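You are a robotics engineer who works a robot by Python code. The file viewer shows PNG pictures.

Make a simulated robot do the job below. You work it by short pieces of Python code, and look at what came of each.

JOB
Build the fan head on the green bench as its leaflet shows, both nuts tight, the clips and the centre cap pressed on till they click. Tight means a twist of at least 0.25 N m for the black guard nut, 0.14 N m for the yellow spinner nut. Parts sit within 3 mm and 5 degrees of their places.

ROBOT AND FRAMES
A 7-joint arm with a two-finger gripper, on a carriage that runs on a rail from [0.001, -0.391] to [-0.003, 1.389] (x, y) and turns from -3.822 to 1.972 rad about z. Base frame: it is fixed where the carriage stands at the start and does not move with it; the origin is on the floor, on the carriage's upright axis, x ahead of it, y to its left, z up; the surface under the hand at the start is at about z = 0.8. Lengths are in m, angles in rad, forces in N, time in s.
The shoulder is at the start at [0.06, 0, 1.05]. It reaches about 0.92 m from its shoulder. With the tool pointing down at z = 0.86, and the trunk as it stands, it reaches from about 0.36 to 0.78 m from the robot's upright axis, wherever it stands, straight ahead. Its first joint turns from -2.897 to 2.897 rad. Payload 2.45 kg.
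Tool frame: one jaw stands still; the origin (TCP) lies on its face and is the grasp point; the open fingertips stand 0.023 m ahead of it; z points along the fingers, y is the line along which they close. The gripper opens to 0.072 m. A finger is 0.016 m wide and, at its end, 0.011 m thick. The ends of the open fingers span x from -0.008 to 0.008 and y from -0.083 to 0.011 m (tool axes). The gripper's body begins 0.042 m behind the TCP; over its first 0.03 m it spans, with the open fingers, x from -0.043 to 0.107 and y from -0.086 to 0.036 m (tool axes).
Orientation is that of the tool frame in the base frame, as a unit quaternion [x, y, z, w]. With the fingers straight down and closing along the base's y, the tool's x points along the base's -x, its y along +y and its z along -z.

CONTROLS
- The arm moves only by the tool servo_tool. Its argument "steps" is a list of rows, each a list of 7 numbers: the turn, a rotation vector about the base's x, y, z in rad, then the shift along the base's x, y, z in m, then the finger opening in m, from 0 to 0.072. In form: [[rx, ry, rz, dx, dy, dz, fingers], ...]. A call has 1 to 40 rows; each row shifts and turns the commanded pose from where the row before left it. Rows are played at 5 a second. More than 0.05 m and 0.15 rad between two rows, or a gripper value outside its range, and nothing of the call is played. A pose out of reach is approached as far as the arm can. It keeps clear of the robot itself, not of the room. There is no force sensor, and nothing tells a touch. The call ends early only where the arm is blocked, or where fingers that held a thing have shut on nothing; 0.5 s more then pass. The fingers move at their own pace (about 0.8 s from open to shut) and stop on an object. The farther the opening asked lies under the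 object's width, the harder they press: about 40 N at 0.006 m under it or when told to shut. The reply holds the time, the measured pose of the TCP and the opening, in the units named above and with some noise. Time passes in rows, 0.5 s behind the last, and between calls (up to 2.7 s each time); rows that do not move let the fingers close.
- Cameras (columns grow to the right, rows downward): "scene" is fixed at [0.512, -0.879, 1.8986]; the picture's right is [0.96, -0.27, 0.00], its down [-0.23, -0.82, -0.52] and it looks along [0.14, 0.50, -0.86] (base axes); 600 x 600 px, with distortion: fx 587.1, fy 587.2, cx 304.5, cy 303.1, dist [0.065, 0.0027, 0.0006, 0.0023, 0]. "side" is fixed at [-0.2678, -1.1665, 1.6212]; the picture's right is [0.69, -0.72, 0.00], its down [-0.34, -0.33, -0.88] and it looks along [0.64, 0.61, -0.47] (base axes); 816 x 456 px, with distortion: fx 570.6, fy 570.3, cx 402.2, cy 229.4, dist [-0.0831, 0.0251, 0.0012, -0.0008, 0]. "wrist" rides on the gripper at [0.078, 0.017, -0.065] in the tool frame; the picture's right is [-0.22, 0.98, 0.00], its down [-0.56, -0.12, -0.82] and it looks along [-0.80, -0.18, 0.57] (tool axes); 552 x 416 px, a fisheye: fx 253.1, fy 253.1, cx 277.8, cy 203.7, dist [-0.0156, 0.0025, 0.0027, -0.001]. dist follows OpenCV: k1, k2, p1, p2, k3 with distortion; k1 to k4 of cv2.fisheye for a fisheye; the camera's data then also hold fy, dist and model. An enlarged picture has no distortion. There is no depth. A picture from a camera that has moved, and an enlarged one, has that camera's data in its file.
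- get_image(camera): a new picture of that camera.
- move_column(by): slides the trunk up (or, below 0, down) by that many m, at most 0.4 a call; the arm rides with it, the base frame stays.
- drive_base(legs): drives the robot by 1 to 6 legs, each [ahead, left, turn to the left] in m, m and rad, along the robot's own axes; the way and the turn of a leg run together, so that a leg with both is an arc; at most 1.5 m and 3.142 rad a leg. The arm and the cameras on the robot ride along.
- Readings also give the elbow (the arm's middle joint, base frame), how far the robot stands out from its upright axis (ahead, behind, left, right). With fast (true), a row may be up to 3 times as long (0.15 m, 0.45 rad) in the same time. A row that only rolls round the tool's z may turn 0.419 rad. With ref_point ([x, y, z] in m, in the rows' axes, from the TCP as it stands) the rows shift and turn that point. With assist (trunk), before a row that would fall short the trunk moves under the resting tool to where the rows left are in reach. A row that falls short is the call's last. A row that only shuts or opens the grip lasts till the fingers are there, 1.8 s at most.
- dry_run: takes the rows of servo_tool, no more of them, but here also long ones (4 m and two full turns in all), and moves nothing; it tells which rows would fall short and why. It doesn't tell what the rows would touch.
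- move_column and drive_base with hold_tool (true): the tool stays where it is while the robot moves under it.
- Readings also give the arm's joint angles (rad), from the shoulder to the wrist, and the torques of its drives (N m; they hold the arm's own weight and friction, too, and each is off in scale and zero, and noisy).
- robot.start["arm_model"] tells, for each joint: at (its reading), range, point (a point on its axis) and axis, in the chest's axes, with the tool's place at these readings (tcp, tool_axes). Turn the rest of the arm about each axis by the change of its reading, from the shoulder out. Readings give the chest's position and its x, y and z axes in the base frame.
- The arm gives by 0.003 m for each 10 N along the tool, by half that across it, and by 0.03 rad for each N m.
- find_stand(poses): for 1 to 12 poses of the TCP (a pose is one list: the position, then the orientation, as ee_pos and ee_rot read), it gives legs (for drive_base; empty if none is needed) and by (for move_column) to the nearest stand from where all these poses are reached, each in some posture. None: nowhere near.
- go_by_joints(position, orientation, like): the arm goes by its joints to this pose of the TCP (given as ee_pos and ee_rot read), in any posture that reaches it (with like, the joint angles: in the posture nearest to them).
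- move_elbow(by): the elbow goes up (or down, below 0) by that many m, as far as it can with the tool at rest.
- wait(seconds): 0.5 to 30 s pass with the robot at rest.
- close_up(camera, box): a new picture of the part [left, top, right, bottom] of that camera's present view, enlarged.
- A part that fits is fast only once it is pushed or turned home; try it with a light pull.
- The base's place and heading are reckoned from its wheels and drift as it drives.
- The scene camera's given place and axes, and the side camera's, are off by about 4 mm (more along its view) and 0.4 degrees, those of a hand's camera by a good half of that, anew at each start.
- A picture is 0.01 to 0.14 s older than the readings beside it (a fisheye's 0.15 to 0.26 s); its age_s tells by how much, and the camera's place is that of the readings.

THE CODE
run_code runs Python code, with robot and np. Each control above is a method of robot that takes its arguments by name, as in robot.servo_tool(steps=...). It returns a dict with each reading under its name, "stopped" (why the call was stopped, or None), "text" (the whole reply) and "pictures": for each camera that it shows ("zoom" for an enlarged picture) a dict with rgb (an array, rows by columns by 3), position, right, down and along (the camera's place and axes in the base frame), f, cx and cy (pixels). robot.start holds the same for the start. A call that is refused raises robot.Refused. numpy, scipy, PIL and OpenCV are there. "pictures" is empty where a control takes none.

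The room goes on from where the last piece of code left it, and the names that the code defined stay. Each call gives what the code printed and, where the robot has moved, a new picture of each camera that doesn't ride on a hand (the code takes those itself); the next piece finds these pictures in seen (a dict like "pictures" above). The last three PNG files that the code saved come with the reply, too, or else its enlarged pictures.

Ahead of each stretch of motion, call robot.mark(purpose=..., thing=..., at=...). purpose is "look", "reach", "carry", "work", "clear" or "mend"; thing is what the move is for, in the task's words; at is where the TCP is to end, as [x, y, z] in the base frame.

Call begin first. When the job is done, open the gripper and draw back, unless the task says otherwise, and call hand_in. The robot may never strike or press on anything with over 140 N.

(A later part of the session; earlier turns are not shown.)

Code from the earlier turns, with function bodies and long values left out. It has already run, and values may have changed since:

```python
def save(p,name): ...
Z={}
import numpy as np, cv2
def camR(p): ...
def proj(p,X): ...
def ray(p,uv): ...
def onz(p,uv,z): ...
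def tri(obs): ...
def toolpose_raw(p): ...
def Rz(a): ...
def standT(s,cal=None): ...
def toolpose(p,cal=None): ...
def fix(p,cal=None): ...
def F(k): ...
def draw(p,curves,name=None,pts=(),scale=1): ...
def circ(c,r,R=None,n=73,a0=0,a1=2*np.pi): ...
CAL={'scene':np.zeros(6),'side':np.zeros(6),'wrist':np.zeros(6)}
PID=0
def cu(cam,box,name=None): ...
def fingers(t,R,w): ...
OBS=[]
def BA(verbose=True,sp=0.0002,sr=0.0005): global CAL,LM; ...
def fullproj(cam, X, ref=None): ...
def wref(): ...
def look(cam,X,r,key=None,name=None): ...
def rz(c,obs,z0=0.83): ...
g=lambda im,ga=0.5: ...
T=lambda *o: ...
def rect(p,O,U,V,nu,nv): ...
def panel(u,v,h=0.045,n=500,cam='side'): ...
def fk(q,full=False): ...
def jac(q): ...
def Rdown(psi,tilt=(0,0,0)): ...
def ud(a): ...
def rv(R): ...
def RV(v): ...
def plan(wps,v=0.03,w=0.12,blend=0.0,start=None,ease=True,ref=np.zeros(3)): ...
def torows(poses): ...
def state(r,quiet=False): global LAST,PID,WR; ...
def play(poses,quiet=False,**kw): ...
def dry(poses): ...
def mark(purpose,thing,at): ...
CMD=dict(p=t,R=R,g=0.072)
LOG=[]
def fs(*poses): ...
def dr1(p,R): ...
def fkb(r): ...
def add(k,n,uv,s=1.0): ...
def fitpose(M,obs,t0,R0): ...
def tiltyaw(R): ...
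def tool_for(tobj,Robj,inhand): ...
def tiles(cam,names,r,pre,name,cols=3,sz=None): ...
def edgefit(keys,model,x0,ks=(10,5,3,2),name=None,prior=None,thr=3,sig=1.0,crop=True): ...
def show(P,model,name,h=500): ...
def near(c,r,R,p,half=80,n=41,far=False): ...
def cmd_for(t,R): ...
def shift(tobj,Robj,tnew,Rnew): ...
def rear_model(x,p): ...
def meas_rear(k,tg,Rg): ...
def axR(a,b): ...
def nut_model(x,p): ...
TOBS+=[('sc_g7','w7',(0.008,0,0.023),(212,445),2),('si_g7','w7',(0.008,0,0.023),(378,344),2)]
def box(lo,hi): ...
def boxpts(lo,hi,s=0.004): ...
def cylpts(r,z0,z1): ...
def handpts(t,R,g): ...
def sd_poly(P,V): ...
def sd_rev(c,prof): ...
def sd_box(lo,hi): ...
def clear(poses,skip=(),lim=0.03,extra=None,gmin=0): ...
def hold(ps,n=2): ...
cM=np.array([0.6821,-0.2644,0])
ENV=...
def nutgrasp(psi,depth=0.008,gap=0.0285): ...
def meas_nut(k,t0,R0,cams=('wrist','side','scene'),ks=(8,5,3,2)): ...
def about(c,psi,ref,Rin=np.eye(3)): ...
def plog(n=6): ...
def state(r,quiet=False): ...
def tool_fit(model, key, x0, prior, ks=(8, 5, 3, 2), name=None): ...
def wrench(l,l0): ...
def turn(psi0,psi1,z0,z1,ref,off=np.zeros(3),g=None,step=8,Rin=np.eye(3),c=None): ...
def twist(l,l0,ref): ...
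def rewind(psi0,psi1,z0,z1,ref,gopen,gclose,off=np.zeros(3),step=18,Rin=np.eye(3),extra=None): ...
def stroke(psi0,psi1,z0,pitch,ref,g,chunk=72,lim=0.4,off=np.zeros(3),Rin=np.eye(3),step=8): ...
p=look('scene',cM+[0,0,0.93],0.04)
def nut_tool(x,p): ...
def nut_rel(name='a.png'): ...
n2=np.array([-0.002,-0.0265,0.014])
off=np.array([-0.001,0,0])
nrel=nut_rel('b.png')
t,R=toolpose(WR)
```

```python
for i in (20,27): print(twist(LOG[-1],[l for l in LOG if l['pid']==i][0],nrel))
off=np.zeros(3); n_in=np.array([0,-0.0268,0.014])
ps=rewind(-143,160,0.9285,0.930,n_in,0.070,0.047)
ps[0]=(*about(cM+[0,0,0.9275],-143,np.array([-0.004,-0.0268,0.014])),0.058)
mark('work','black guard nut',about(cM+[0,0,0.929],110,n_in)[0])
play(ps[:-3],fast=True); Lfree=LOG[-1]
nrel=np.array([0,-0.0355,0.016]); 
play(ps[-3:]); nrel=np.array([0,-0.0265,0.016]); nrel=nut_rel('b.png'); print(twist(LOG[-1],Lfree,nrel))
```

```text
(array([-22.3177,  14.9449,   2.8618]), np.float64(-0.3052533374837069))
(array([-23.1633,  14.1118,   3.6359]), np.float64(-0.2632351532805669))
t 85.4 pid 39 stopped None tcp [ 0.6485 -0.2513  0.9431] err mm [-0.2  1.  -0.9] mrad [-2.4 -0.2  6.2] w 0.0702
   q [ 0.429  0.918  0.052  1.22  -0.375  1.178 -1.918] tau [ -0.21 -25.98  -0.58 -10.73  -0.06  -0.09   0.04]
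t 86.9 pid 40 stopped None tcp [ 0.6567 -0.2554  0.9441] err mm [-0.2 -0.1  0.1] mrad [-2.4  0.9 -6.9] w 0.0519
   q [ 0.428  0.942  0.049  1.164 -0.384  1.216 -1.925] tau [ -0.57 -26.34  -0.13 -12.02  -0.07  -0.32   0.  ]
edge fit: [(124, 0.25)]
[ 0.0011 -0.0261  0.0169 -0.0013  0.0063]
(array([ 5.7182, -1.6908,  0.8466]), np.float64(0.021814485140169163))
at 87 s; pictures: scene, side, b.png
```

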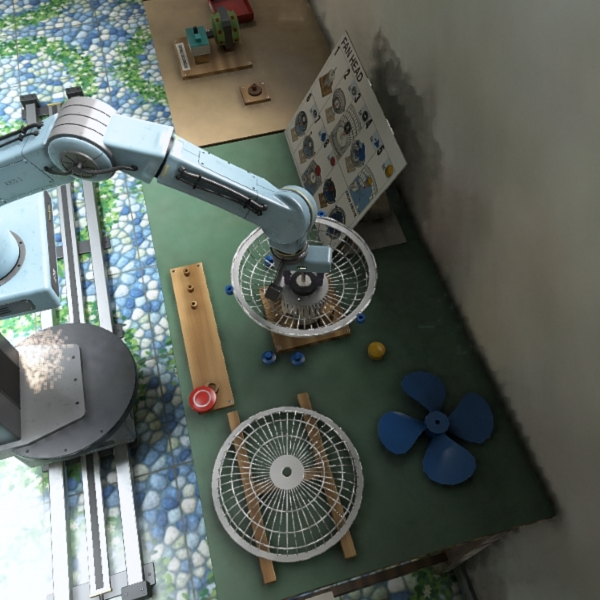

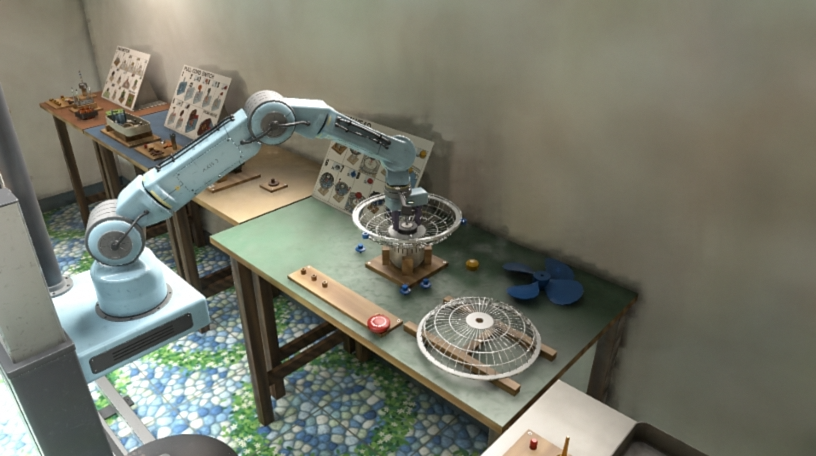

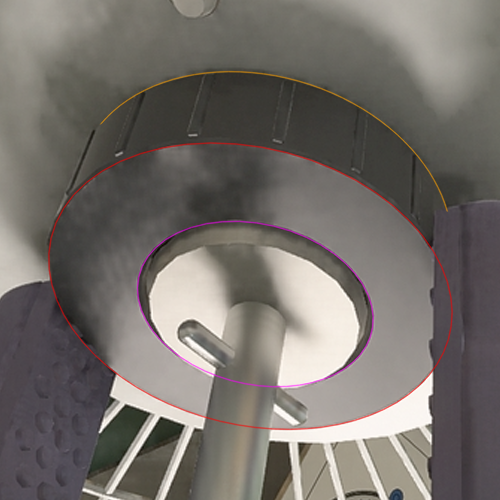

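```python
n3=np.array([0.0005,-0.0268,0.014]); psi=160; ims=[Z['w%d_nut'%PID]['rgb']]
for i in range(8):
    play(turn(psi,psi-8,0.9297,0.9297,n3,step=4)); psi-=8; tw=twist(LOG[-1],Lfree,nrel); print(psi,tw)
    if tw[1]<-0.55 or abs(LOG[-1]['tau'][6])>0.6: break
nrel=nut_rel('b.png'); ims.append(Z['w%d_nut'%PID]['rgb']); save(np.hstack(ims),'a.png')
```

```text
t 87.6 pid 41 stopped None tcp [ 0.6577 -0.2523  0.9441] err mm [-1.  -0.9  0.4] mrad [-1.7  1.1  2.5] w 0.0519
   q [ 0.407  0.942  0.019  1.164 -0.358  1.216 -1.805] tau [ -1.62 -26.39   0.   -12.32   0.11  -0.11  -0.03]
152 (array([ 8.3179, -1.5383,  1.5021]), np.float64(-0.013528750780362767))
t 88.3 pid 42 stopped None tcp [ 0.6599 -0.2484  0.9434] err mm [-0.8 -0.1 -0.3] mrad [-4.9  2.6 -1.9] w 0.0519
   q [ 0.384  0.944 -0.016  1.161 -0.328  1.22  -1.672] tau [ -3.07 -26.18   0.2  -11.86   0.34  -0.06  -0.03]
144 (array([6.7384, 0.9427, 0.8633]), np.float64(-0.07126090832272522))
t 89.1 pid 43 stopped None tcp [ 0.6629 -0.2455  0.9441] err mm [-0.3 -0.1  0.4] mrad [-4.7  1.8  2.3] w 0.0519
   q [ 0.363  0.946 -0.045  1.154 -0.3    1.223 -1.553] tau [ -2.98 -26.04   0.18 -10.83   0.32   0.49   0.07]
136 (array([3.1591, 2.5376, 1.1867]), np.float64(-0.14591471165505093))
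t 89.8 pid 44 stopped None tcp [ 0.6659 -0.2434  0.9439] err mm [-0.1 -0.4  0.2] mrad [-1.8  4.8 17.9] w 0.0512
   q [ 0.346  0.955 -0.073  1.14  -0.278  1.237 -1.443] tau [ -2.21 -26.7   -0.5  -12.11   0.41   0.22   0.46]
128 (array([6.8803, 0.3066, 1.8972]), np.float64(-0.5796601004613))
edge fit: [(114, 0.38)]
[ 0.0018 -0.0262  0.0169 -0.006   0.0037]
at 90 s; pictures: scene, side, b.png, a.png
```

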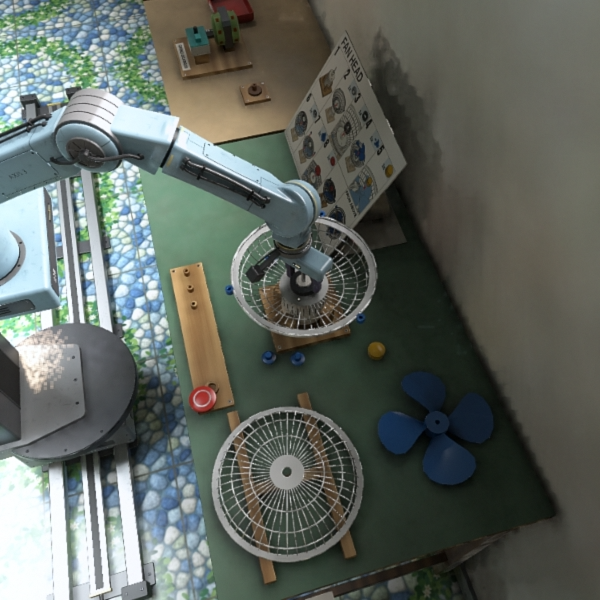

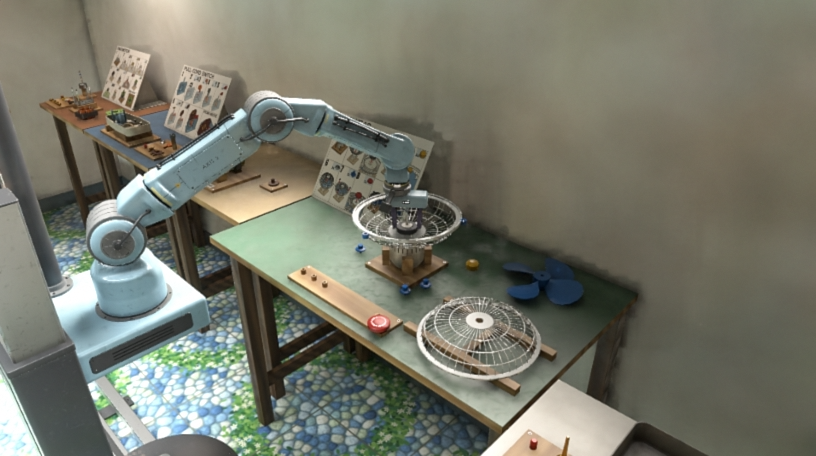

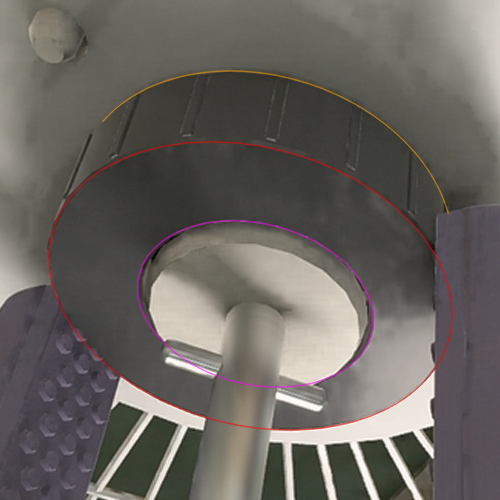

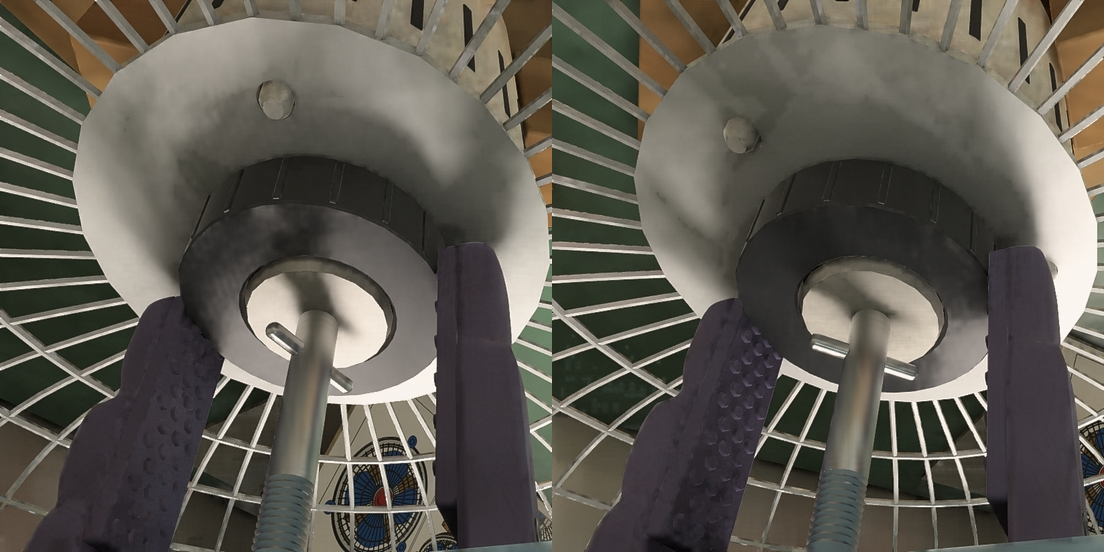

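```python
cB=LM['BC']; print(cB)
def pol(X,c=None):
    c=cB if c is None else c; d=X-c; return np.array([np.hypot(d[0],d[1])*1000,np.degrees(np.arctan2(d[1],d[0]))%360,d[2]*1000]).round(1)
def hub_model(x,p):
    R=axR(x[3],x[4]); return [circ(x[:3],x[5],R,61),circ(x[:3],x[6],R,25)]
xb=edgefit(['sc_BC','si_BC'],hub_model,np.r_[cB,0,0,0.022,0.0045],name='a.png'); print(xb); cB=xb[:3].copy()
for n,a,b in [('Atop',(165,346),(356,240)),('Btop',(392,419),(527,219)),('Bbot',(243,473),(443,346))]:
    X,e=T(('sc_BC',a),('si_BC',b)); print(n,pol(X),e)
p=look('scene',cB+[-0.03,-0.04,-0.015],0.085,'sc_bl2');save(g(cv2.resize(p['rgb'],None,fx=1.5,fy=1.5)),'b.png')
p=look('side',cB+[-0.01,-0.04,-0.02],0.06,'si_bl2');save(g(p['rgb']),'c.png')
```

```text
[ 0.8555 -0.5771  0.8319]
edge fit: [(69, 0.45), (66, 0.38)]
[ 0.8552 -0.5771  0.8317  0.0123 -0.0119  0.0217  0.0043]
Atop [ 22.3 190.5  -2.9] [0.0004 0.0004]
Btop [ 22.4 278.7  -2.1] [0.0001 0.0001]
Bbot [ 21.9 235.8 -23.1] [0.0003 0.0003]
at 90 s; pictures: a.png, b.png, c.png
```

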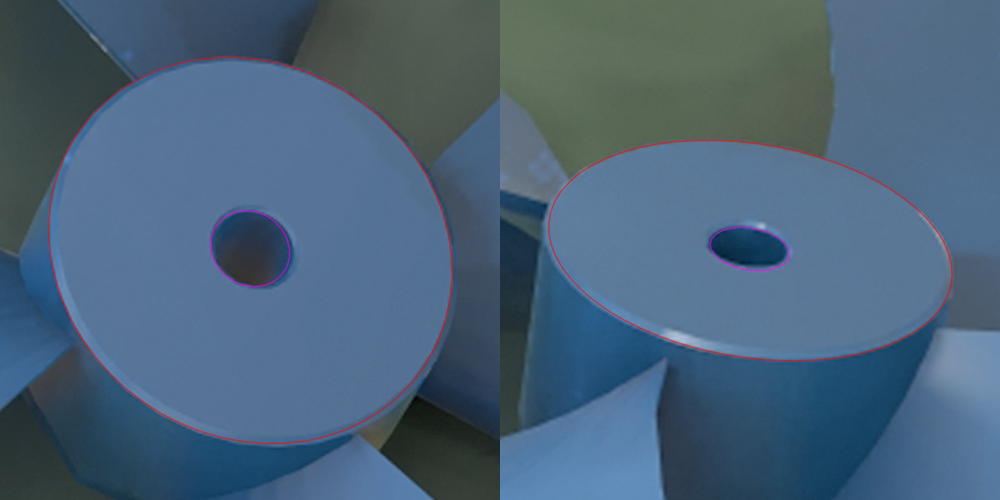

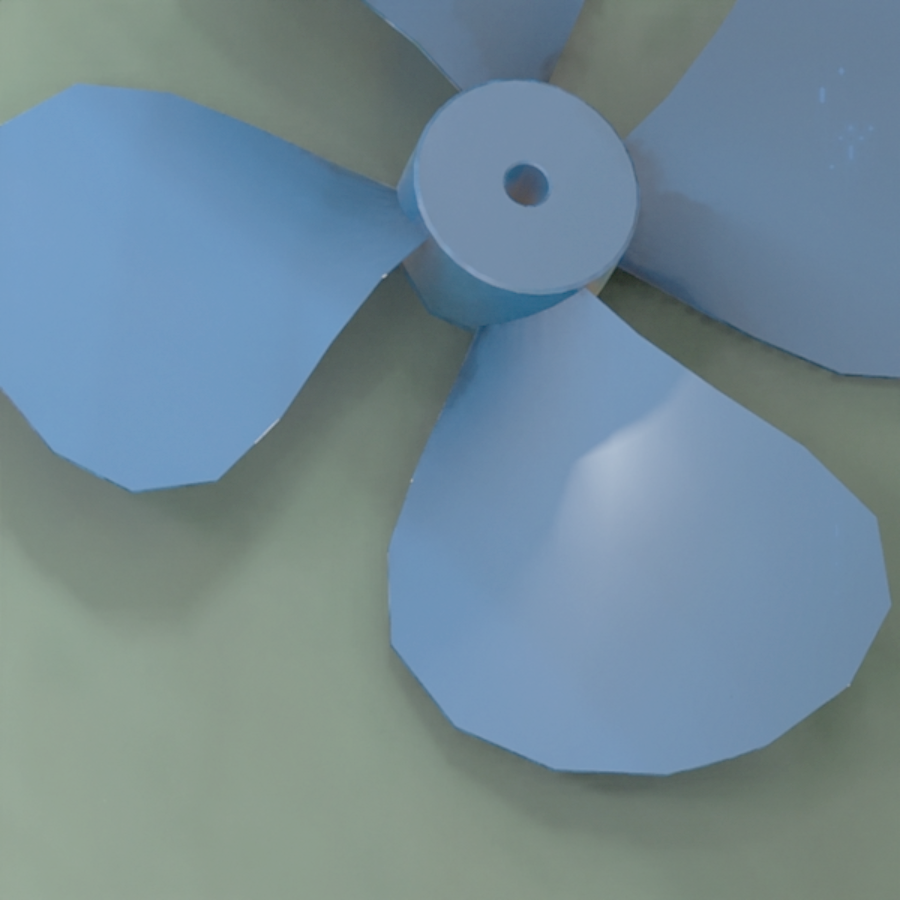

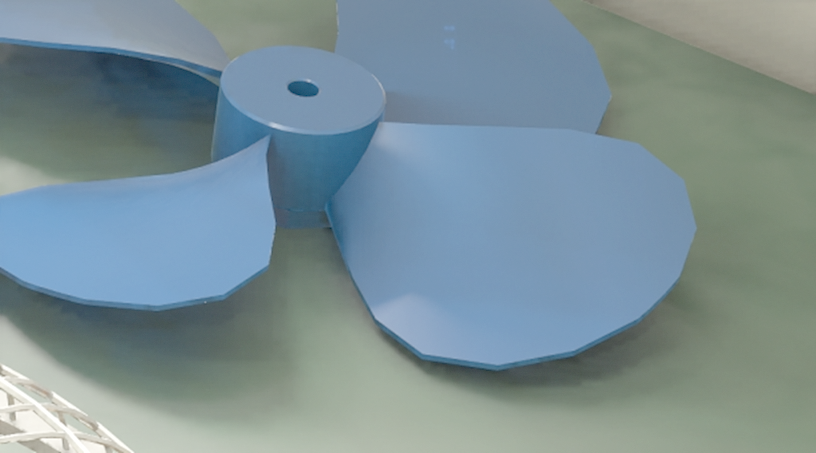

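```python
pr=[((585,288),(379,122)),((805,447),(568,129)),((877,517),(639,144)),((891,602),(684,180)),((850,686),(696,226)),((768,745),(680,274)),((667,773),(640,318)),((557,768),(575,350)),((457,727),(497,365)),((392,643),(423,354)),((388,553),(376,319)),((478,328),(327,205))]
BV=[]
for a,b in pr:
    X,e=T(('sc_bl2',(np.array(a)+0.5)/1.5-0.5),('si_bl2',b)); BV.append(X-cB); print(pol(X),(e*1000).round(1))
BV=np.array(BV)
from scipy.spatial import cKDTree
S=[]
for i in range(5):
    for s in np.linspace(0,1,40 if i==0 else 10):
        a=BV[i]*(1-s)+BV[i+1]*s;b=BV[11-i]*(1-s)+BV[10-i]*s; S.append(np.linspace(a,b,50))
S=np.vstack(S); BL=np.vstack([S@Rz(k*np.pi/2).T for k in range(4)]); kd=cKDTree(BL)
def bgrasp(psi,tilt,depth,dx=0,gap=0.022):
    # lean about the closing axis, fingers pointing away from the robot; depth: fingertip's middle under the hub's top
    y=ud(psi); out=np.cross(y,[0,0,1]); out*=np.sign(out[0]); R=RV(np.cross(out,[0,0,1])*np.radians(tilt))@Rdown(psi)
    tip=cB+out*dx+[0,0,-depth]+gap*y; return tip-0.023*R[:,2],R
for psi in (40,45,50,55,60,65,70):
  for tilt in (30,35,40):
    s=''
    for depth,dx in ((0.006,0.0),(0.008,0.002),(0.010,0.002)):
        t,R=bgrasp(psi,tilt,depth,dx); H=handpts(t,R,0.044); H2=handpts(t+0.004*R[:,1],R,0.054)
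        s+=' | d%.0f fix %.1f mov %.1f body %.0f cam %.0f'%(depth*1000,*[min(kd.query(h[k]-cB)[0].min() for h in (H,H2))*1000 for k in('fix','mov','body','cam')])
    W=t-0.1816*R[:,2]; t2,R2=bgrasp(psi+180,tilt,depth,dx); W2=t2-0.1816*R2[:,2]
    print(psi,tilt,'reach %.3f %.3f z %.3f'%(np.hypot(W[0]-0.001,W[1]+0.391),np.hypot(W2[0]-0.001,W2[1]+0.391),W[2]),s)
```

```text
[ 22.  280.9  -2.8] [0.2 0.2]
[ 70.2 296.4   1. ] [0.4 0.4]
[ 88.4 296.5  -0.1] [0. 0.]
[101.1 291.1  -3.1] [0.1 0.1]
[108.4 282.5  -6.1] [0.4 0.4]
[111.5 272.8  -9.7] [0.2 0.2]
[111.4 263.1 -14.4] [0.1 0.1]
[107.9 252.9 -18.8] [0.1 0.1]
[100.9 242.9 -23. ] [0.4 0.4]
[ 87.6 234.3 -26.1] [0.1 0.1]
[ 70.9 230.  -26.3] [0.4 0.4]
[ 22.4 235.4 -23.1] [0. 0.]
40 30 reach 0.812 0.783 z 0.999  | d6 fix 4.1 mov 0.5 body 41 cam 25 | d8 fix 2.5 mov 1.0 body 39 cam 22 | d10 fix 3.5 mov 0.3 body 37 cam 20
40 35 reach 0.801 0.771 z 0.989  | d6 fix 4.6 mov 0.2 body 36 cam 18 | d8 fix 2.6 mov 0.3 body 35 cam 15 | d10 fix 3.7 mov 0.1 body 33 cam 13
40 40 reach 0.791 0.761 z 0.978  | d6 fix 5.2 mov 0.3 body 31 cam 11 | d8 fix 2.9 mov 0.1 body 30 cam 9 | d10 fix 3.7 mov 0.3 body 28 cam 7
45 30 reach 0.805 0.779 z 0.999  | d6 fix 6.1 mov 1.7 body 41 cam 26 | d8 fix 4.4 mov 2.3 body 39 cam 24 | d10 fix 5.2 mov 1.4 body 37 cam 22
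45 35 reach 0.793 0.767 z 0.989  | d6 fix 6.4 mov 0.8 body 36 cam 20 | d8 fix 4.6 mov 1.6 body 35 cam 17 | d10 fix 5.0 mov 0.6 body 33 cam 15
45 40 reach 0.782 0.755 z 0.978  | d6 fix 6.3 mov 0.5 body 31 cam 14 | d8 fix 4.9 mov 0.3 body 30 cam 11 | d10 fix 4.9 mov 0.2 body 28 cam 10
50 30 reach 0.798 0.776 z 0.999  | d6 fix 5.2 mov 3.5 body 41 cam 28 | d8 fix 5.1 mov 4.3 body 39 cam 26 | d10 fix 3.8 mov 3.3 body 37 cam 24
50 35 reach 0.786 0.763 z 0.989  | d6 fix 5.0 mov 2.5 body 36 cam 22 | d8 fix 5.0 mov 3.0 body 34 cam 19 | d10 fix 3.6 mov 1.9 body 32 cam 18
50 40 reach 0.774 0.750 z 0.978  | d6 fix 4.9 mov 1.5 body 31 cam 17 | d8 fix 4.9 mov 1.9 body 29 cam 14 | d10 fix 3.5 mov 0.8 body 27 cam 14
55 30 reach 0.792 0.773 z 0.999  | d6 fix 3.8 mov 5.3 body 41 cam 31 | d8 fix 3.7 mov 6.0 body 39 cam 28 | d10 fix 2.3 mov 5.1 body 37 cam 26
55 35 reach 0.779 0.760 z 0.989  | d6 fix 3.6 mov 4.3 body 36 cam 25 | d8 fix 3.6 mov 4.8 body 34 cam 22 | d10 fix 2.2 mov 3.8 body 32 cam 21
55 40 reach 0.767 0.747 z 0.978  | d6 fix 3.5 mov 3.2 body 31 cam 21 | d8 fix 3.5 mov 3.5 body 29 cam 19 | d10 fix 2.1 mov 2.2 body 27 cam 18
60 30 reach 0.787 0.772 z 0.999  | d6 fix 2.5 mov 7.3 body 40 cam 34 | d8 fix 2.3 mov 5.4 body 38 cam 31 | d10 fix 0.9 mov 4.1 body 37 cam 29
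60 35 reach 0.773 0.758 z 0.989  | d6 fix 2.3 mov 6.2 body 36 cam 29 | d8 fix 2.2 mov 6.0 body 34 cam 26 | d10 fix 0.8 mov 4.7 body 32 cam 25
60 40 reach 0.760 0.744 z 0.978  | d6 fix 2.1 mov 5.0 body 31 cam 26 | d8 fix 2.1 mov 5.2 body 29 cam 24 | d10 fix 0.7 mov 4.0 body 27 cam 23
65 30 reach 0.782 0.772 z 0.999  | d6 fix 1.1 mov 6.3 body 40 cam 38 | d8 fix 0.9 mov 3.9 body 38 cam 35 | d10 fix 0.1 mov 2.6 body 36 cam 34
65 35 reach 0.768 0.757 z 0.989  | d6 fix 1.0 mov 6.8 body 35 cam 34 | d8 fix 0.8 mov 4.5 body 34 cam 32 | d10 fix 0.3 mov 3.2 body 32 cam 31
65 40 reach 0.754 0.743 z 0.978  | d6 fix 0.8 mov 6.9 body 31 cam 30 | d8 fix 0.7 mov 5.1 body 29 cam 27 | d10 fix 0.1 mov 3.8 body 27 cam 26
70 30 reach 0.779 0.772 z 0.999  | d6 fix 0.4 mov 4.8 body 40 cam 40 | d8 fix 0.3 mov 2.4 body 38 cam 38 | d10 fix 0.1 mov 1.2 body 36 cam 36
70 35 reach 0.764 0.757 z 0.989  | d6 fix 0.4 mov 5.4 body 35 cam 33 | d8 fix 0.2 mov 3.0 body 33 cam 30 | d10 fix 0.1 mov 1.8 body 31 cam 29
70 40 reach 0.750 0.743 z 0.978  | d6 fix 0.2 mov 6.0 body 31 cam 25 | d8 fix 0.1 mov 3.6 body 29 cam 23 | d10 fix 0.1 mov 2.4 body 27 cam 22
at 90 s; pictures: none, as the robot has not moved
```

```python
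psi=128
wide=n3+[0,-0.004,0]
rel=[(*about(cM+[0,0,0.9297],psi,n3),0.058),(*about(cM+[0,0,0.9297],psi,n3+[0,-0.001,0]),0.062),(*about(cM+[0,0,0.932],psi,wide),0.062)]
ps=rel+plan([(*about(cM+[0,0,1.0],psi,wide),0.062),(np.array([0.665,-0.245,1.05]),Rdown(150),0.06)],v=0.025,blend=1,start=rel[-1])
clear(ps)
mark('clear','black guard nut',ps[-1][0])
play(ps)
tn,Rn2=meas_nut(PID,cM+[0,0,0.9272],np.eye(3),('side','scene'))
mark('reach','blade',bgrasp(235,30,0.008,0.002)[0])
r=robot.drive_base(legs=[[0.0008,-0.388,0.0]]); print(r['text'])
```

```text
clear: motor/fix 4.2@0, motor/mov 4.2@0, motor/body 6.2@0, rear/fix 7.2@0, rear/mov 7.2@0, motor/box 22.0@0 | rows 11
t 92.6 pid 45 stopped None tcp [ 0.6657 -0.2449  1.0497] err mm [ 0.7  0.1 -0.3] mrad [-1.5  0.1  0.1] w 0.0593
   q [ 0.384  0.853 -0.002  1.009 -0.443  1.518 -1.874] tau [  0.2  -26.31  -0.52 -11.6   -0.22   0.04   0.  ]
edge fit: [(123, 0.39), (97, 0.43)]
nut top [ 0.6821 -0.2644  0.9268] tilt [0.1595 0.1219] in tool [ 0.0085 -0.0237  0.1229] [-0.0995 -0.2138]
time: 95.3
ee_pos: [0.6666, -0.6264, 1.0503]
ee_rot: [-0.501, 0.866, -0.001, -0.001]
grip_width: 0.0593
joint angles: [0.384, 0.853, -0.002, 1.011, -0.443, 1.518, -1.874]
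joint torques: [-0.4, -25.57, -0.77, -11.98, -0.2, 0.04, -0.02]
elbow: [0.3682, -0.5059, 1.2881]
trunk travel left (down, up): [-0.533, 0.057]
robot x, y, heading: [0.002, -0.3852, -0.001]
stands out: [0.743, 0.228, 1.982, 0.331]
chest position: [0.0016, -0.3835, 1.0498]
chest axes: [[1.0, 0.0015, -0.0001], [-0.0015, 1.0, 0.0001], [0.0001, -0.0001, 1.0]]
at 95 s; pictures: scene, side, a.png
```

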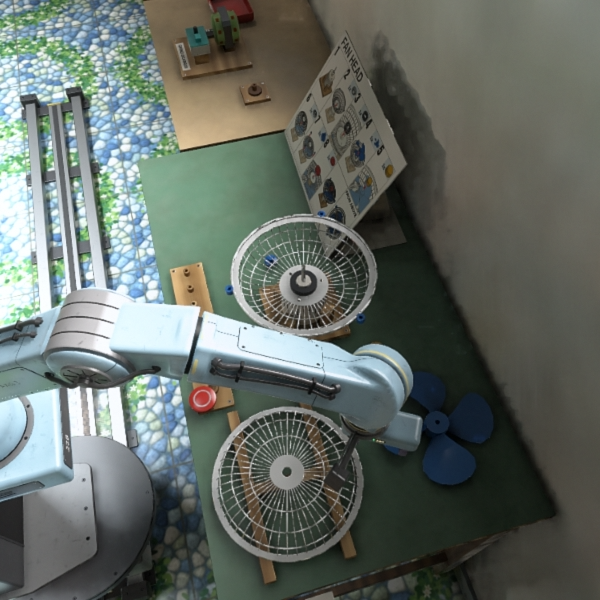

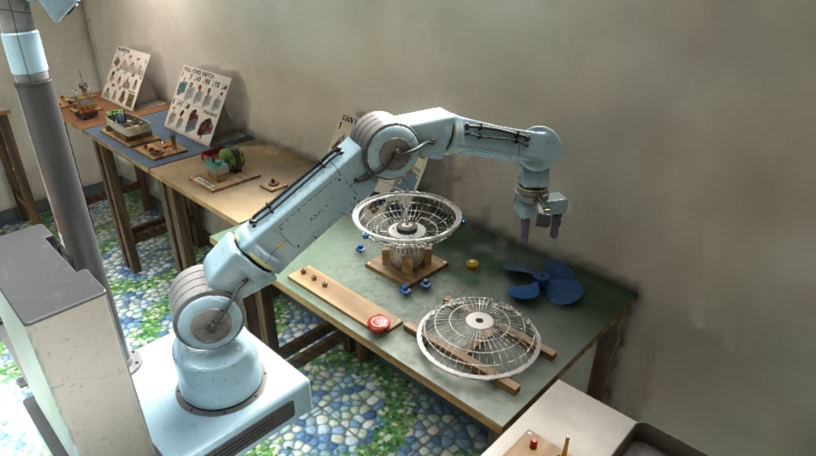

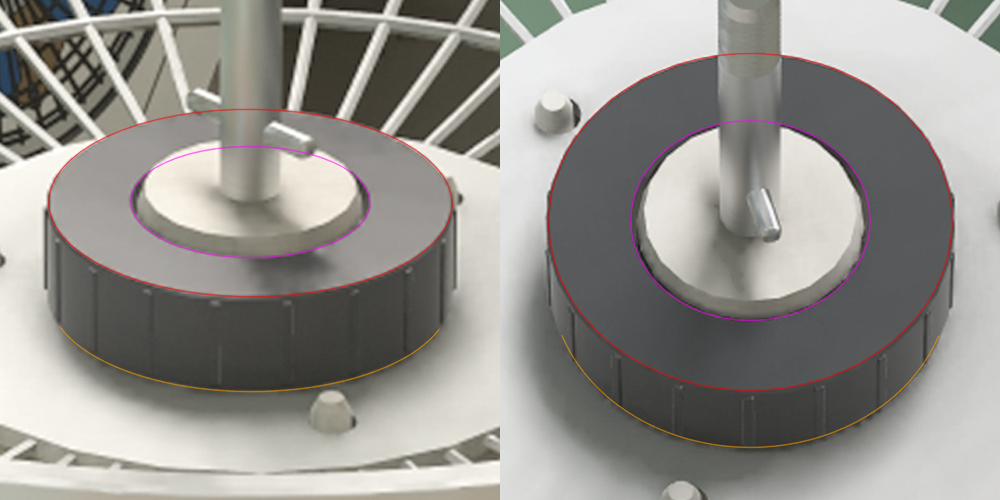

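```python
STAND=1; CH=np.array([0.0016,-0.3825,1.05]); CHR=Rz(-0.0015)
CMD['p']=CHR@CMD['p']+CH-[0,0,1.05]; CMD['R']=CHR@CMD['R']
state(r); plog(2); Z['w46']=WR
LM['SP']=np.array([0.8005,-0.396,0.819])
tiles('wrist',['BC','SP'],0.04,'w46','a.png')
tiles('wrist',['FC','C3'],0.04,'w46','b.png')
t,R=toolpose(WR)
p=look('side',t+R@[0,-0.03,0.0],0.045,'si_g46');a=draw(fix(p),fingers(t,R,0.0605))
p=look('scene',t+R@[0,-0.03,0.0],0.045,'sc_g46');b=draw(fix(p),fingers(t,R,0.0605))
save(np.hstack([a,np.pad(WR['rgb'],((0,37),(0,0),(0,0)))]),'c.png')
```

```text
t 95.3 pid 46 stopped None tcp [ 0.6664 -0.6273  1.0497] err mm [ 0.1  1.2 -0.3] mrad [-2.7 -2.   0.6] w 0.0593
   q [ 0.384  0.853 -0.002  1.011 -0.443  1.518 -1.874] tau [ -0.4  -25.57  -0.77 -11.98  -0.2    0.04  -0.02]
45 92.6 cam-cmd [ 1.2  1.6 -0.7] ee-cmd [ 0.9 -0.8 -0.5] fk-cmd [   1.6 -382.9    0.2] [-1.1 -2.1 -1.5]
46 95.3 cam-cmd [ 0.4  1.7 -0.8] ee-cmd [0.4 2.1 0.3] fk-cmd [-0.   0.8 -0.5] [ 0.9  1.9 -0.5]
w46_BC [291.3 288.9] px/mm 5.7
w46_SP [273.1 280.5] px/mm 4.6
w46_FC [264.3 161.1] px/mm 5.6
w46_C3 [253.6 291.6] px/mm 5.5
at 95 s; pictures: a.png, b.png, c.png
```

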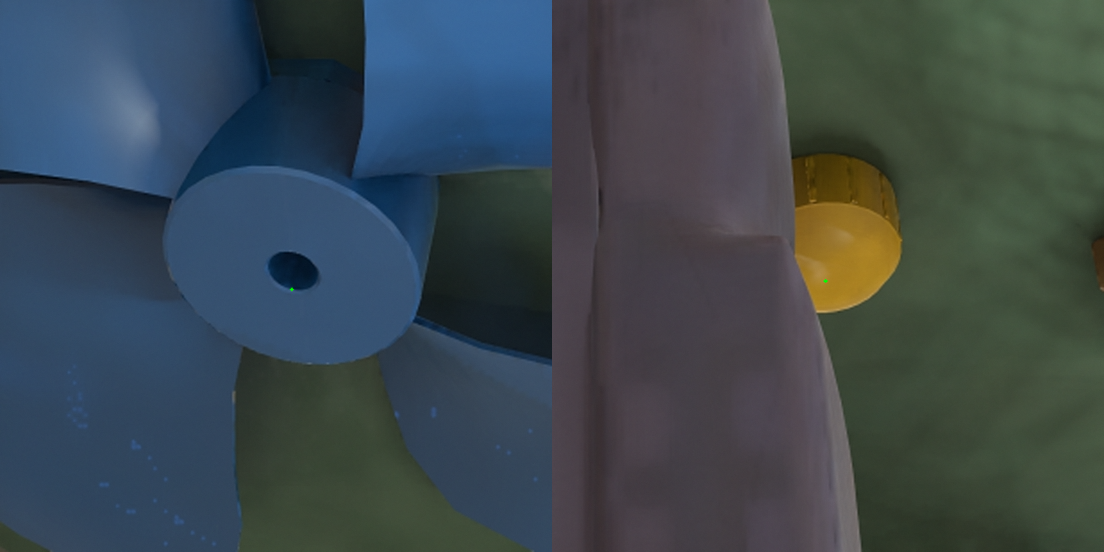

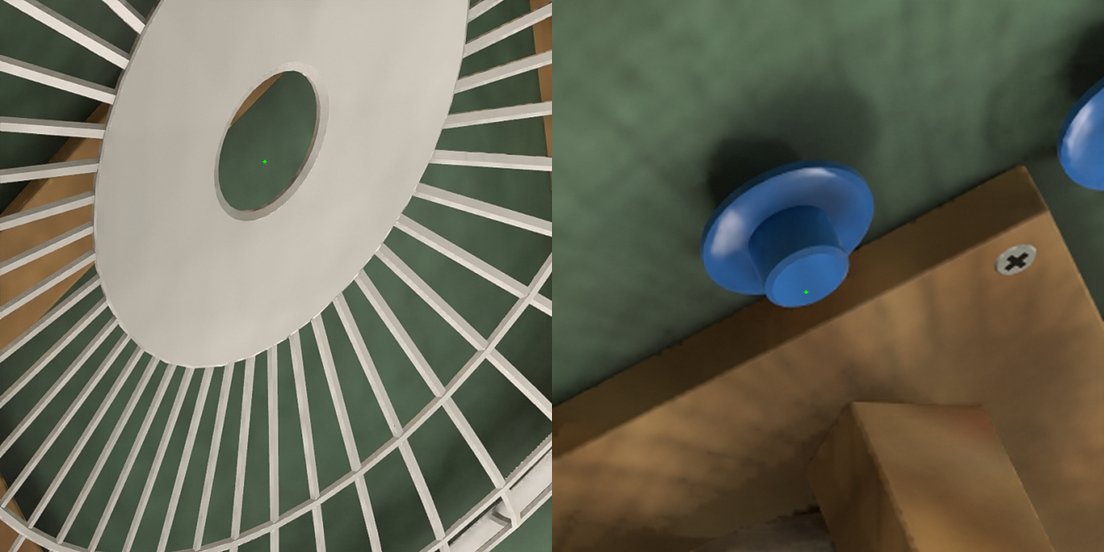

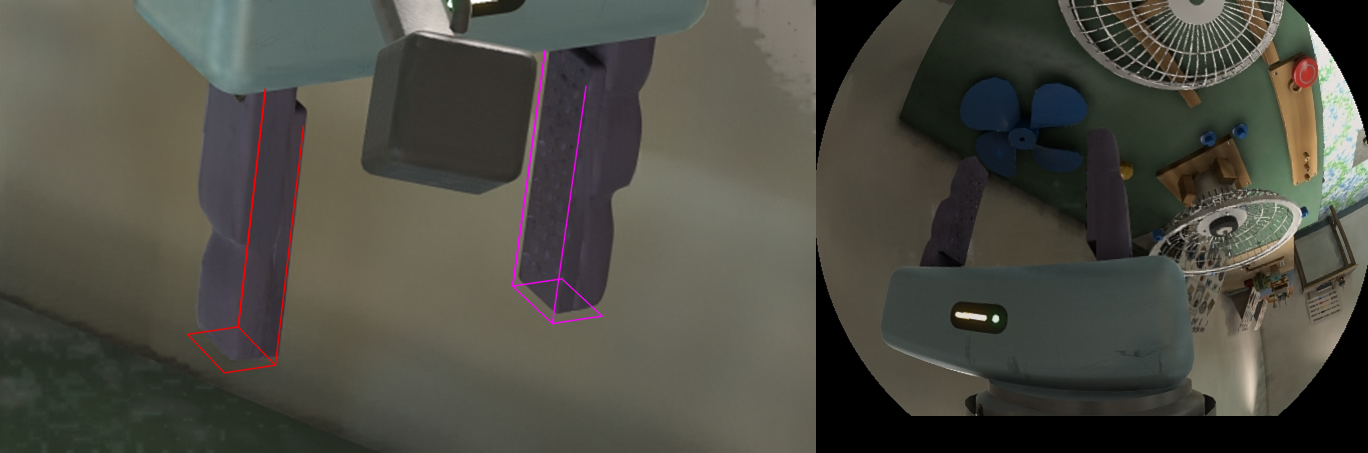

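```python
add('w46_BC','BC',(293,271.5),1.5);add('w46_FC','FC',(271,143),2);add('w46_C3','C3',(254,277),2);add('w46_C3','MS2',(464.5,261),1.5)
TOBS+=[('si_g46','w46',(0.008,0,0.023),(278,357),2),('si_g46','w46',(0.008,-0.0593,0.023),(557,314),2),('si_g46','w46',(-0.008,-0.0593,0.023),(519,278),2)]
tiles('wrist',['MS3','ST'],0.02,'w46','a.png')
tiles('wrist',['BS3','BS2'],0.02,'w46','b.png')
look('scene',LM['FC'],0.04,'sc_FC')
def fh_model(x,p): return [circ(x[:3],x[3],None,61),circ(x[:3],x[4],None,31)]
xf=edgefit(['sc_FC','si_FC'],fh_model,np.r_[LM['FC'],0.0297,0.009],name='c.png');print(xf)
for k in ('sc_FC','si_FC'): add(k,'FC',proj(F(k),edgefit([k],fh_model,xf,ks=(4,2),prior=[.01,.01,1e-5,1e-5,1e-5])[:3]),1.0)
for k in ('sc_BC','si_BC'): add(k,'BC',{'sc_BC':(310,265),'si_BC':(408,165.5)}[k],1.0)
```

```text
w46_MS3 [278.1 274.1] px/mm 4.4
w46_ST [269.  270.9] px/mm 5.5
w46_BS3 [253.5 292.9] px/mm 7.5
w46_BS2 [273.  276.2] px/mm 4.4
edge fit: [(81, 0.53), (60, 1.06)]
[ 0.5582 -0.6011  0.8652  0.03    0.0082]
edge fit: [(83, 0.48)]
edge fit: [(63, 0.43)]
at 95 s; pictures: a.png, b.png, c.png
```

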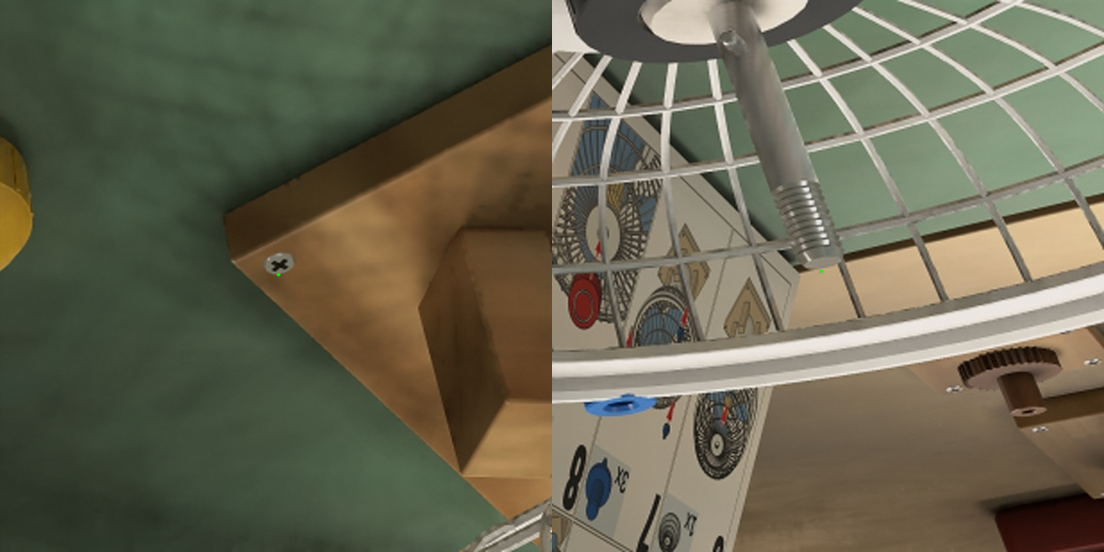

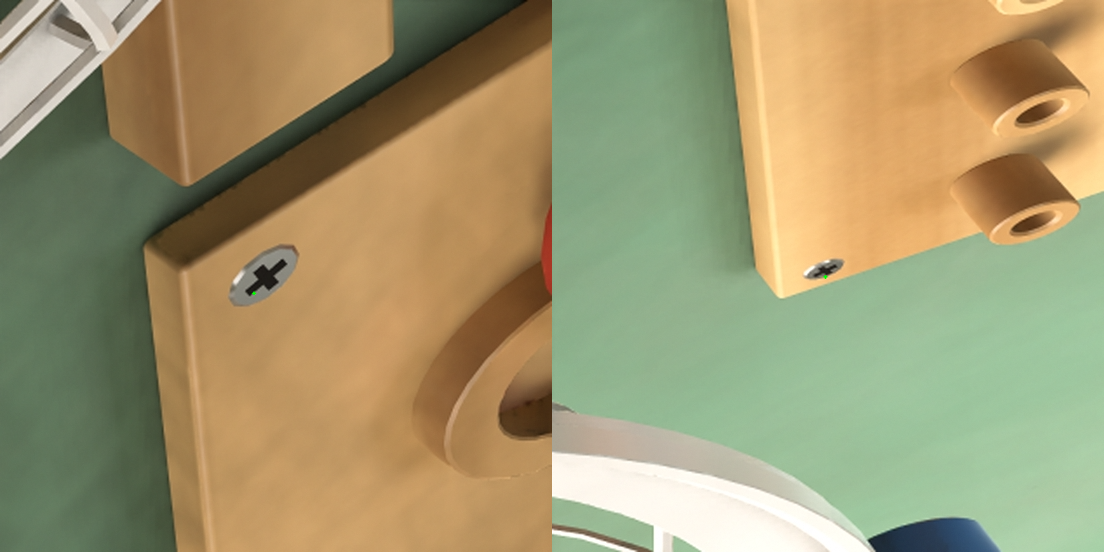

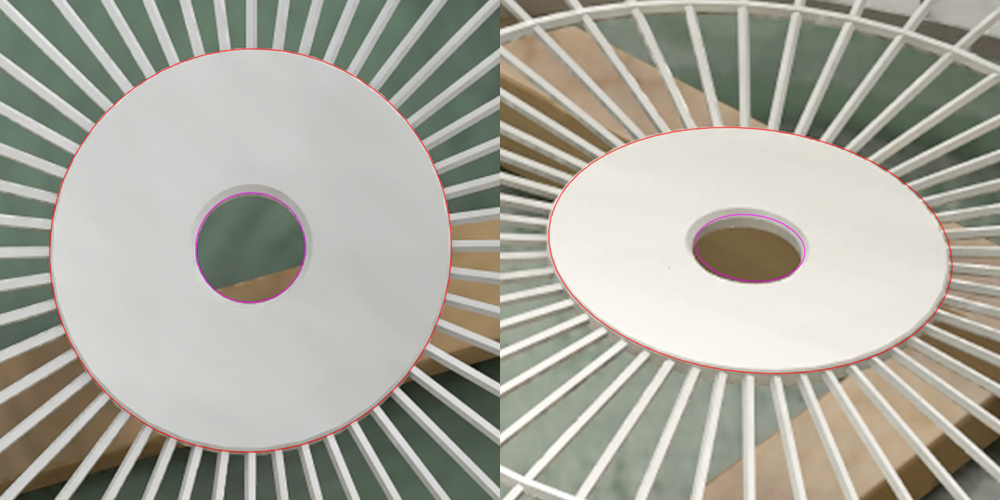

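```python
OBS=[o for o in OBS if o[0] not in('sc_FC','si_FC')]
for k in ('sc_FC','si_FC'): add(k,'FC',proj(F(k),edgefit([k],fh_model,xf,ks=(4,2),prior=[.01,.01,1e-5,1e-5,1e-5])[:3]+[0,0,0.0007]),1.0)
add('w46_MS3','MS3',(279.5,265),1.5);add('w46_ST','ST',(270,263),1.5);add('w46_BS3','BS3',(264.5,277),1.5);add('w46_BS2','BS2',(272.5,271),1.5)
POSE0={}
for l in LOG:
    ch,chr_=(np.array([0,0,1.05]),np.eye(3)) if l['pid']<46 else (CH,CHR)
    p,Rf=fk(l['q']); m=(l['t']+l['ee']+chr_@p+ch)/3; POSE0['pose%d'%l['pid']]=np.r_[m-l['t'],rv(chr_@Rf@l['R'].T)/2]
s=open('/workdir/lib3.py').read()
s=s.replace("x[:6*len(bn)]/sig","(x[:6*len(bn)]-mu)/sig").replace("    byk=","    mu=np.concatenate([POSE0.get(b,np.zeros(6)) for b in bn])\n    byk=").replace("=[sp]*3+[sr]*3","=[sp*(2.5 if p['pid'] in (1,4) else 1)]*3+[sr*(2.5 if p['pid'] in (1,4) else 1)]*3")
open('/workdir/lib3.py','w').write(s); exec(s)
_state2=state
def state(r,quiet=False):
    _state2(r,quiet); POSE0['pose%d'%PID]=CAL['pose%d'%PID].copy()
LM.pop('SP')
# stand 0 close view of shaft and pegs
for n,uv in (('ST',(458,698)),('P2',(668,178)),('P3',(265,306))): add('w11_nut',n,(np.array(uv)+0.5)/1.5-0.5,2)
BA(['P1','P2','P3','ST','MS1','MS3','BS1','BC','FC','C1','C2','C3','RC'],sp=0.0005,sr=0.001)
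for k in ('pose0','pose1','pose4','pose7','pose11','pose46'): print(k,((CAL[k]-POSE0.get(k,0))*1000).round(2))
```

```text
edge fit: [(83, 0.48)]
edge fit: [(63, 0.43)]
cost 22.0 n 104
scene [ 1.77  0.99 -3.39  1.27  1.34 -0.65] +- [1.81 1.47 1.77 1.2  1.42 1.55]
side [-0.4  -1.19 -0.77 -3.02  4.06  1.62] +- [2.39 2.   1.9  0.95 1.39 1.6 ]
wrist [-0.47  0.66 -1.61 -4.56 -4.63 -4.41] +- [0.44 0.53 0.52 1.13 1.1  1.72]
st1 [-0.29  1.32  0.12  0.03 -0.02  4.74] +- [1.02 1.   0.28 0.29 0.3  1.55]
fing [-0.01  0.32  0.   -0.1   0.    0.  ] +- [0.19 0.4  0.3  0.14 1.   1.  ]
BC [ 0.8538 -0.5763  0.8321] [1.01 0.94 0.85] 3
BS1 [ 0.4294 -0.0876  0.8104] [0.52 0.59 0.64] 5
C1 [ 0.645  -0.1194  0.8264] [0.92 1.05 0.92] 3
C2 [ 0.5825 -0.3527  0.8264] [1.02 1.09 0.92] 3
C3 [ 0.6387 -0.372   0.8264] [0.69 0.96 0.91] 4
FC [ 0.5575 -0.6     0.8658] [0.88 0.79 0.64] 4
MS1 [ 0.609  -0.1928  0.8144] [0.52 0.54 0.68] 4
MS3 [ 0.7533 -0.3362  0.8144] [0.69 0.72 0.69] 3
P1 [ 0.6625 -0.2325  0.9162] [0.87 0.98 0.88] 3
P2 [ 0.663  -0.2964  0.9162] [0.62 0.69 0.88] 4
P3 [ 0.7186 -0.2642  0.9162] [0.68 0.82 0.88] 4
RC [ 0.4371 -0.4109  0.8298] [1.05 1.2  1.5 ] 3
ST [ 0.6812 -0.2642  0.9797] [0.54 0.64 0.59] 6
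pose0 [ 0.19  0.06 -0.18 -0.03 -0.01  0.48]
pose1 [-0.1   0.3  -0.36 -0.41  0.97 -0.3 ]
pose4 [ 0.14 -0.39 -0.82 -0.22  1.12 -1.61]
pose7 [-0.25  0.08  0.26 -0.28 -0.24  0.01]
pose11 [ 0.05 -0.13 -0.19 -0.01  0.06 -0.02]
pose46 [-0.    0.    0.34  0.75 -0.11  0.05]
at 95 s; pictures: none, as the robot has not moved
```

```python
cM=np.array([0.6813,-0.2643,0]); cB=LM['BC'].copy()
ENV['blade']=lambda X:np.minimum(kd.query(X-cB)[0],sd_rev(cB,[(0.022,0.8),(0.022,0.832)])(X))
tb,Rb=bgrasp(235,30,0.0085,0.002,gap=0.026)
a=cmd_for(tb+[0,0,0.022],Rb)
ps=plan([(*cmd_for(tb+[-0.012,0,0.07],Rb),0.054),(*a,0.054)],v=0.028,blend=2)
clear(ps); r=dry(ps+[(*cmd_for(tb,Rb),0.054),(*cmd_for(*bgrasp(235,30,0.0085,0.002,gap=0.022)),0.054)])
```

```text
clear: blade/fix 10.6@16, blade/mov 11.6@16 | rows 17
every row is in reach
at 95 s; pictures: scene, side
```

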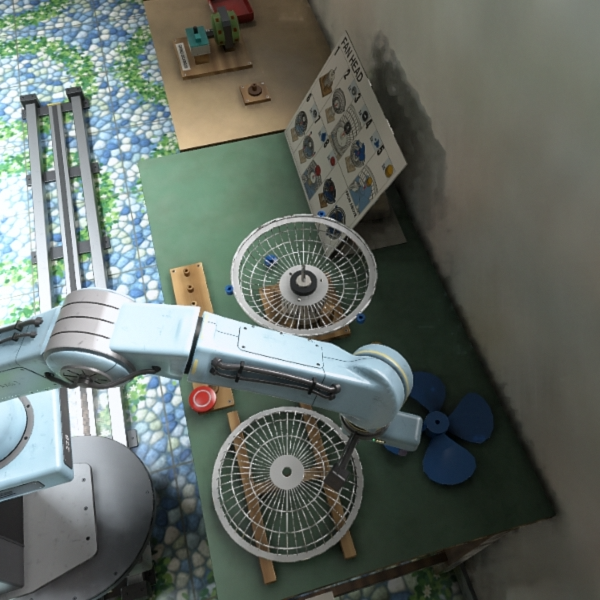

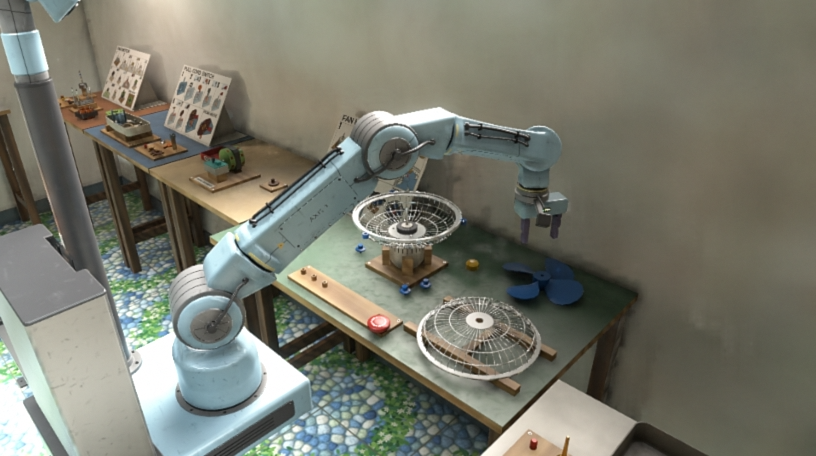

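```python
mark('reach','blade',cmd_for(tb,Rb)[0])
play(hold(ps,2))
k='w%d_BC'%PID; look('wrist',cB,0.045,k)
x=edgefit([k],hub_model,np.r_[cB,0,0,0.0215,0.0047],prior=[.01,.01,.001,1e-3,1e-3,.0005,.0005],name='a.png',ks=(14,8,4,2)); print(x,(x[:3]-cB)*1000)
t,R=toolpose(WR); Z['w%d'%PID]=WR
p=look('side',cB+[0,0,0.01],0.04,'si_g%d'%PID);draw(fix(p),fingers(t,R,0.0555),'b.png')
save(g(WR['rgb'],0.7),'c.png')
```

```text
t 99.2 pid 47 stopped None tcp [ 0.8294 -0.5938  0.8655] err mm [-0.6  0.8  0.1] mrad [-2.1 -4.6 -3.4] w 0.0534
   q [ 0.278  1.299  0.173  0.71  -0.75   0.808 -2.662] tau [ -0.1  -30.35   0.06 -11.56  -0.2   -0.34   0.11]
edge fit: [(76, 0.46)]
[ 0.8538 -0.5757  0.8323  0.0001  0.0001  0.0217  0.0044] [-0.0303  0.6594  0.1267]
at 99 s; pictures: scene, side, a.png, b.png, c.png
```

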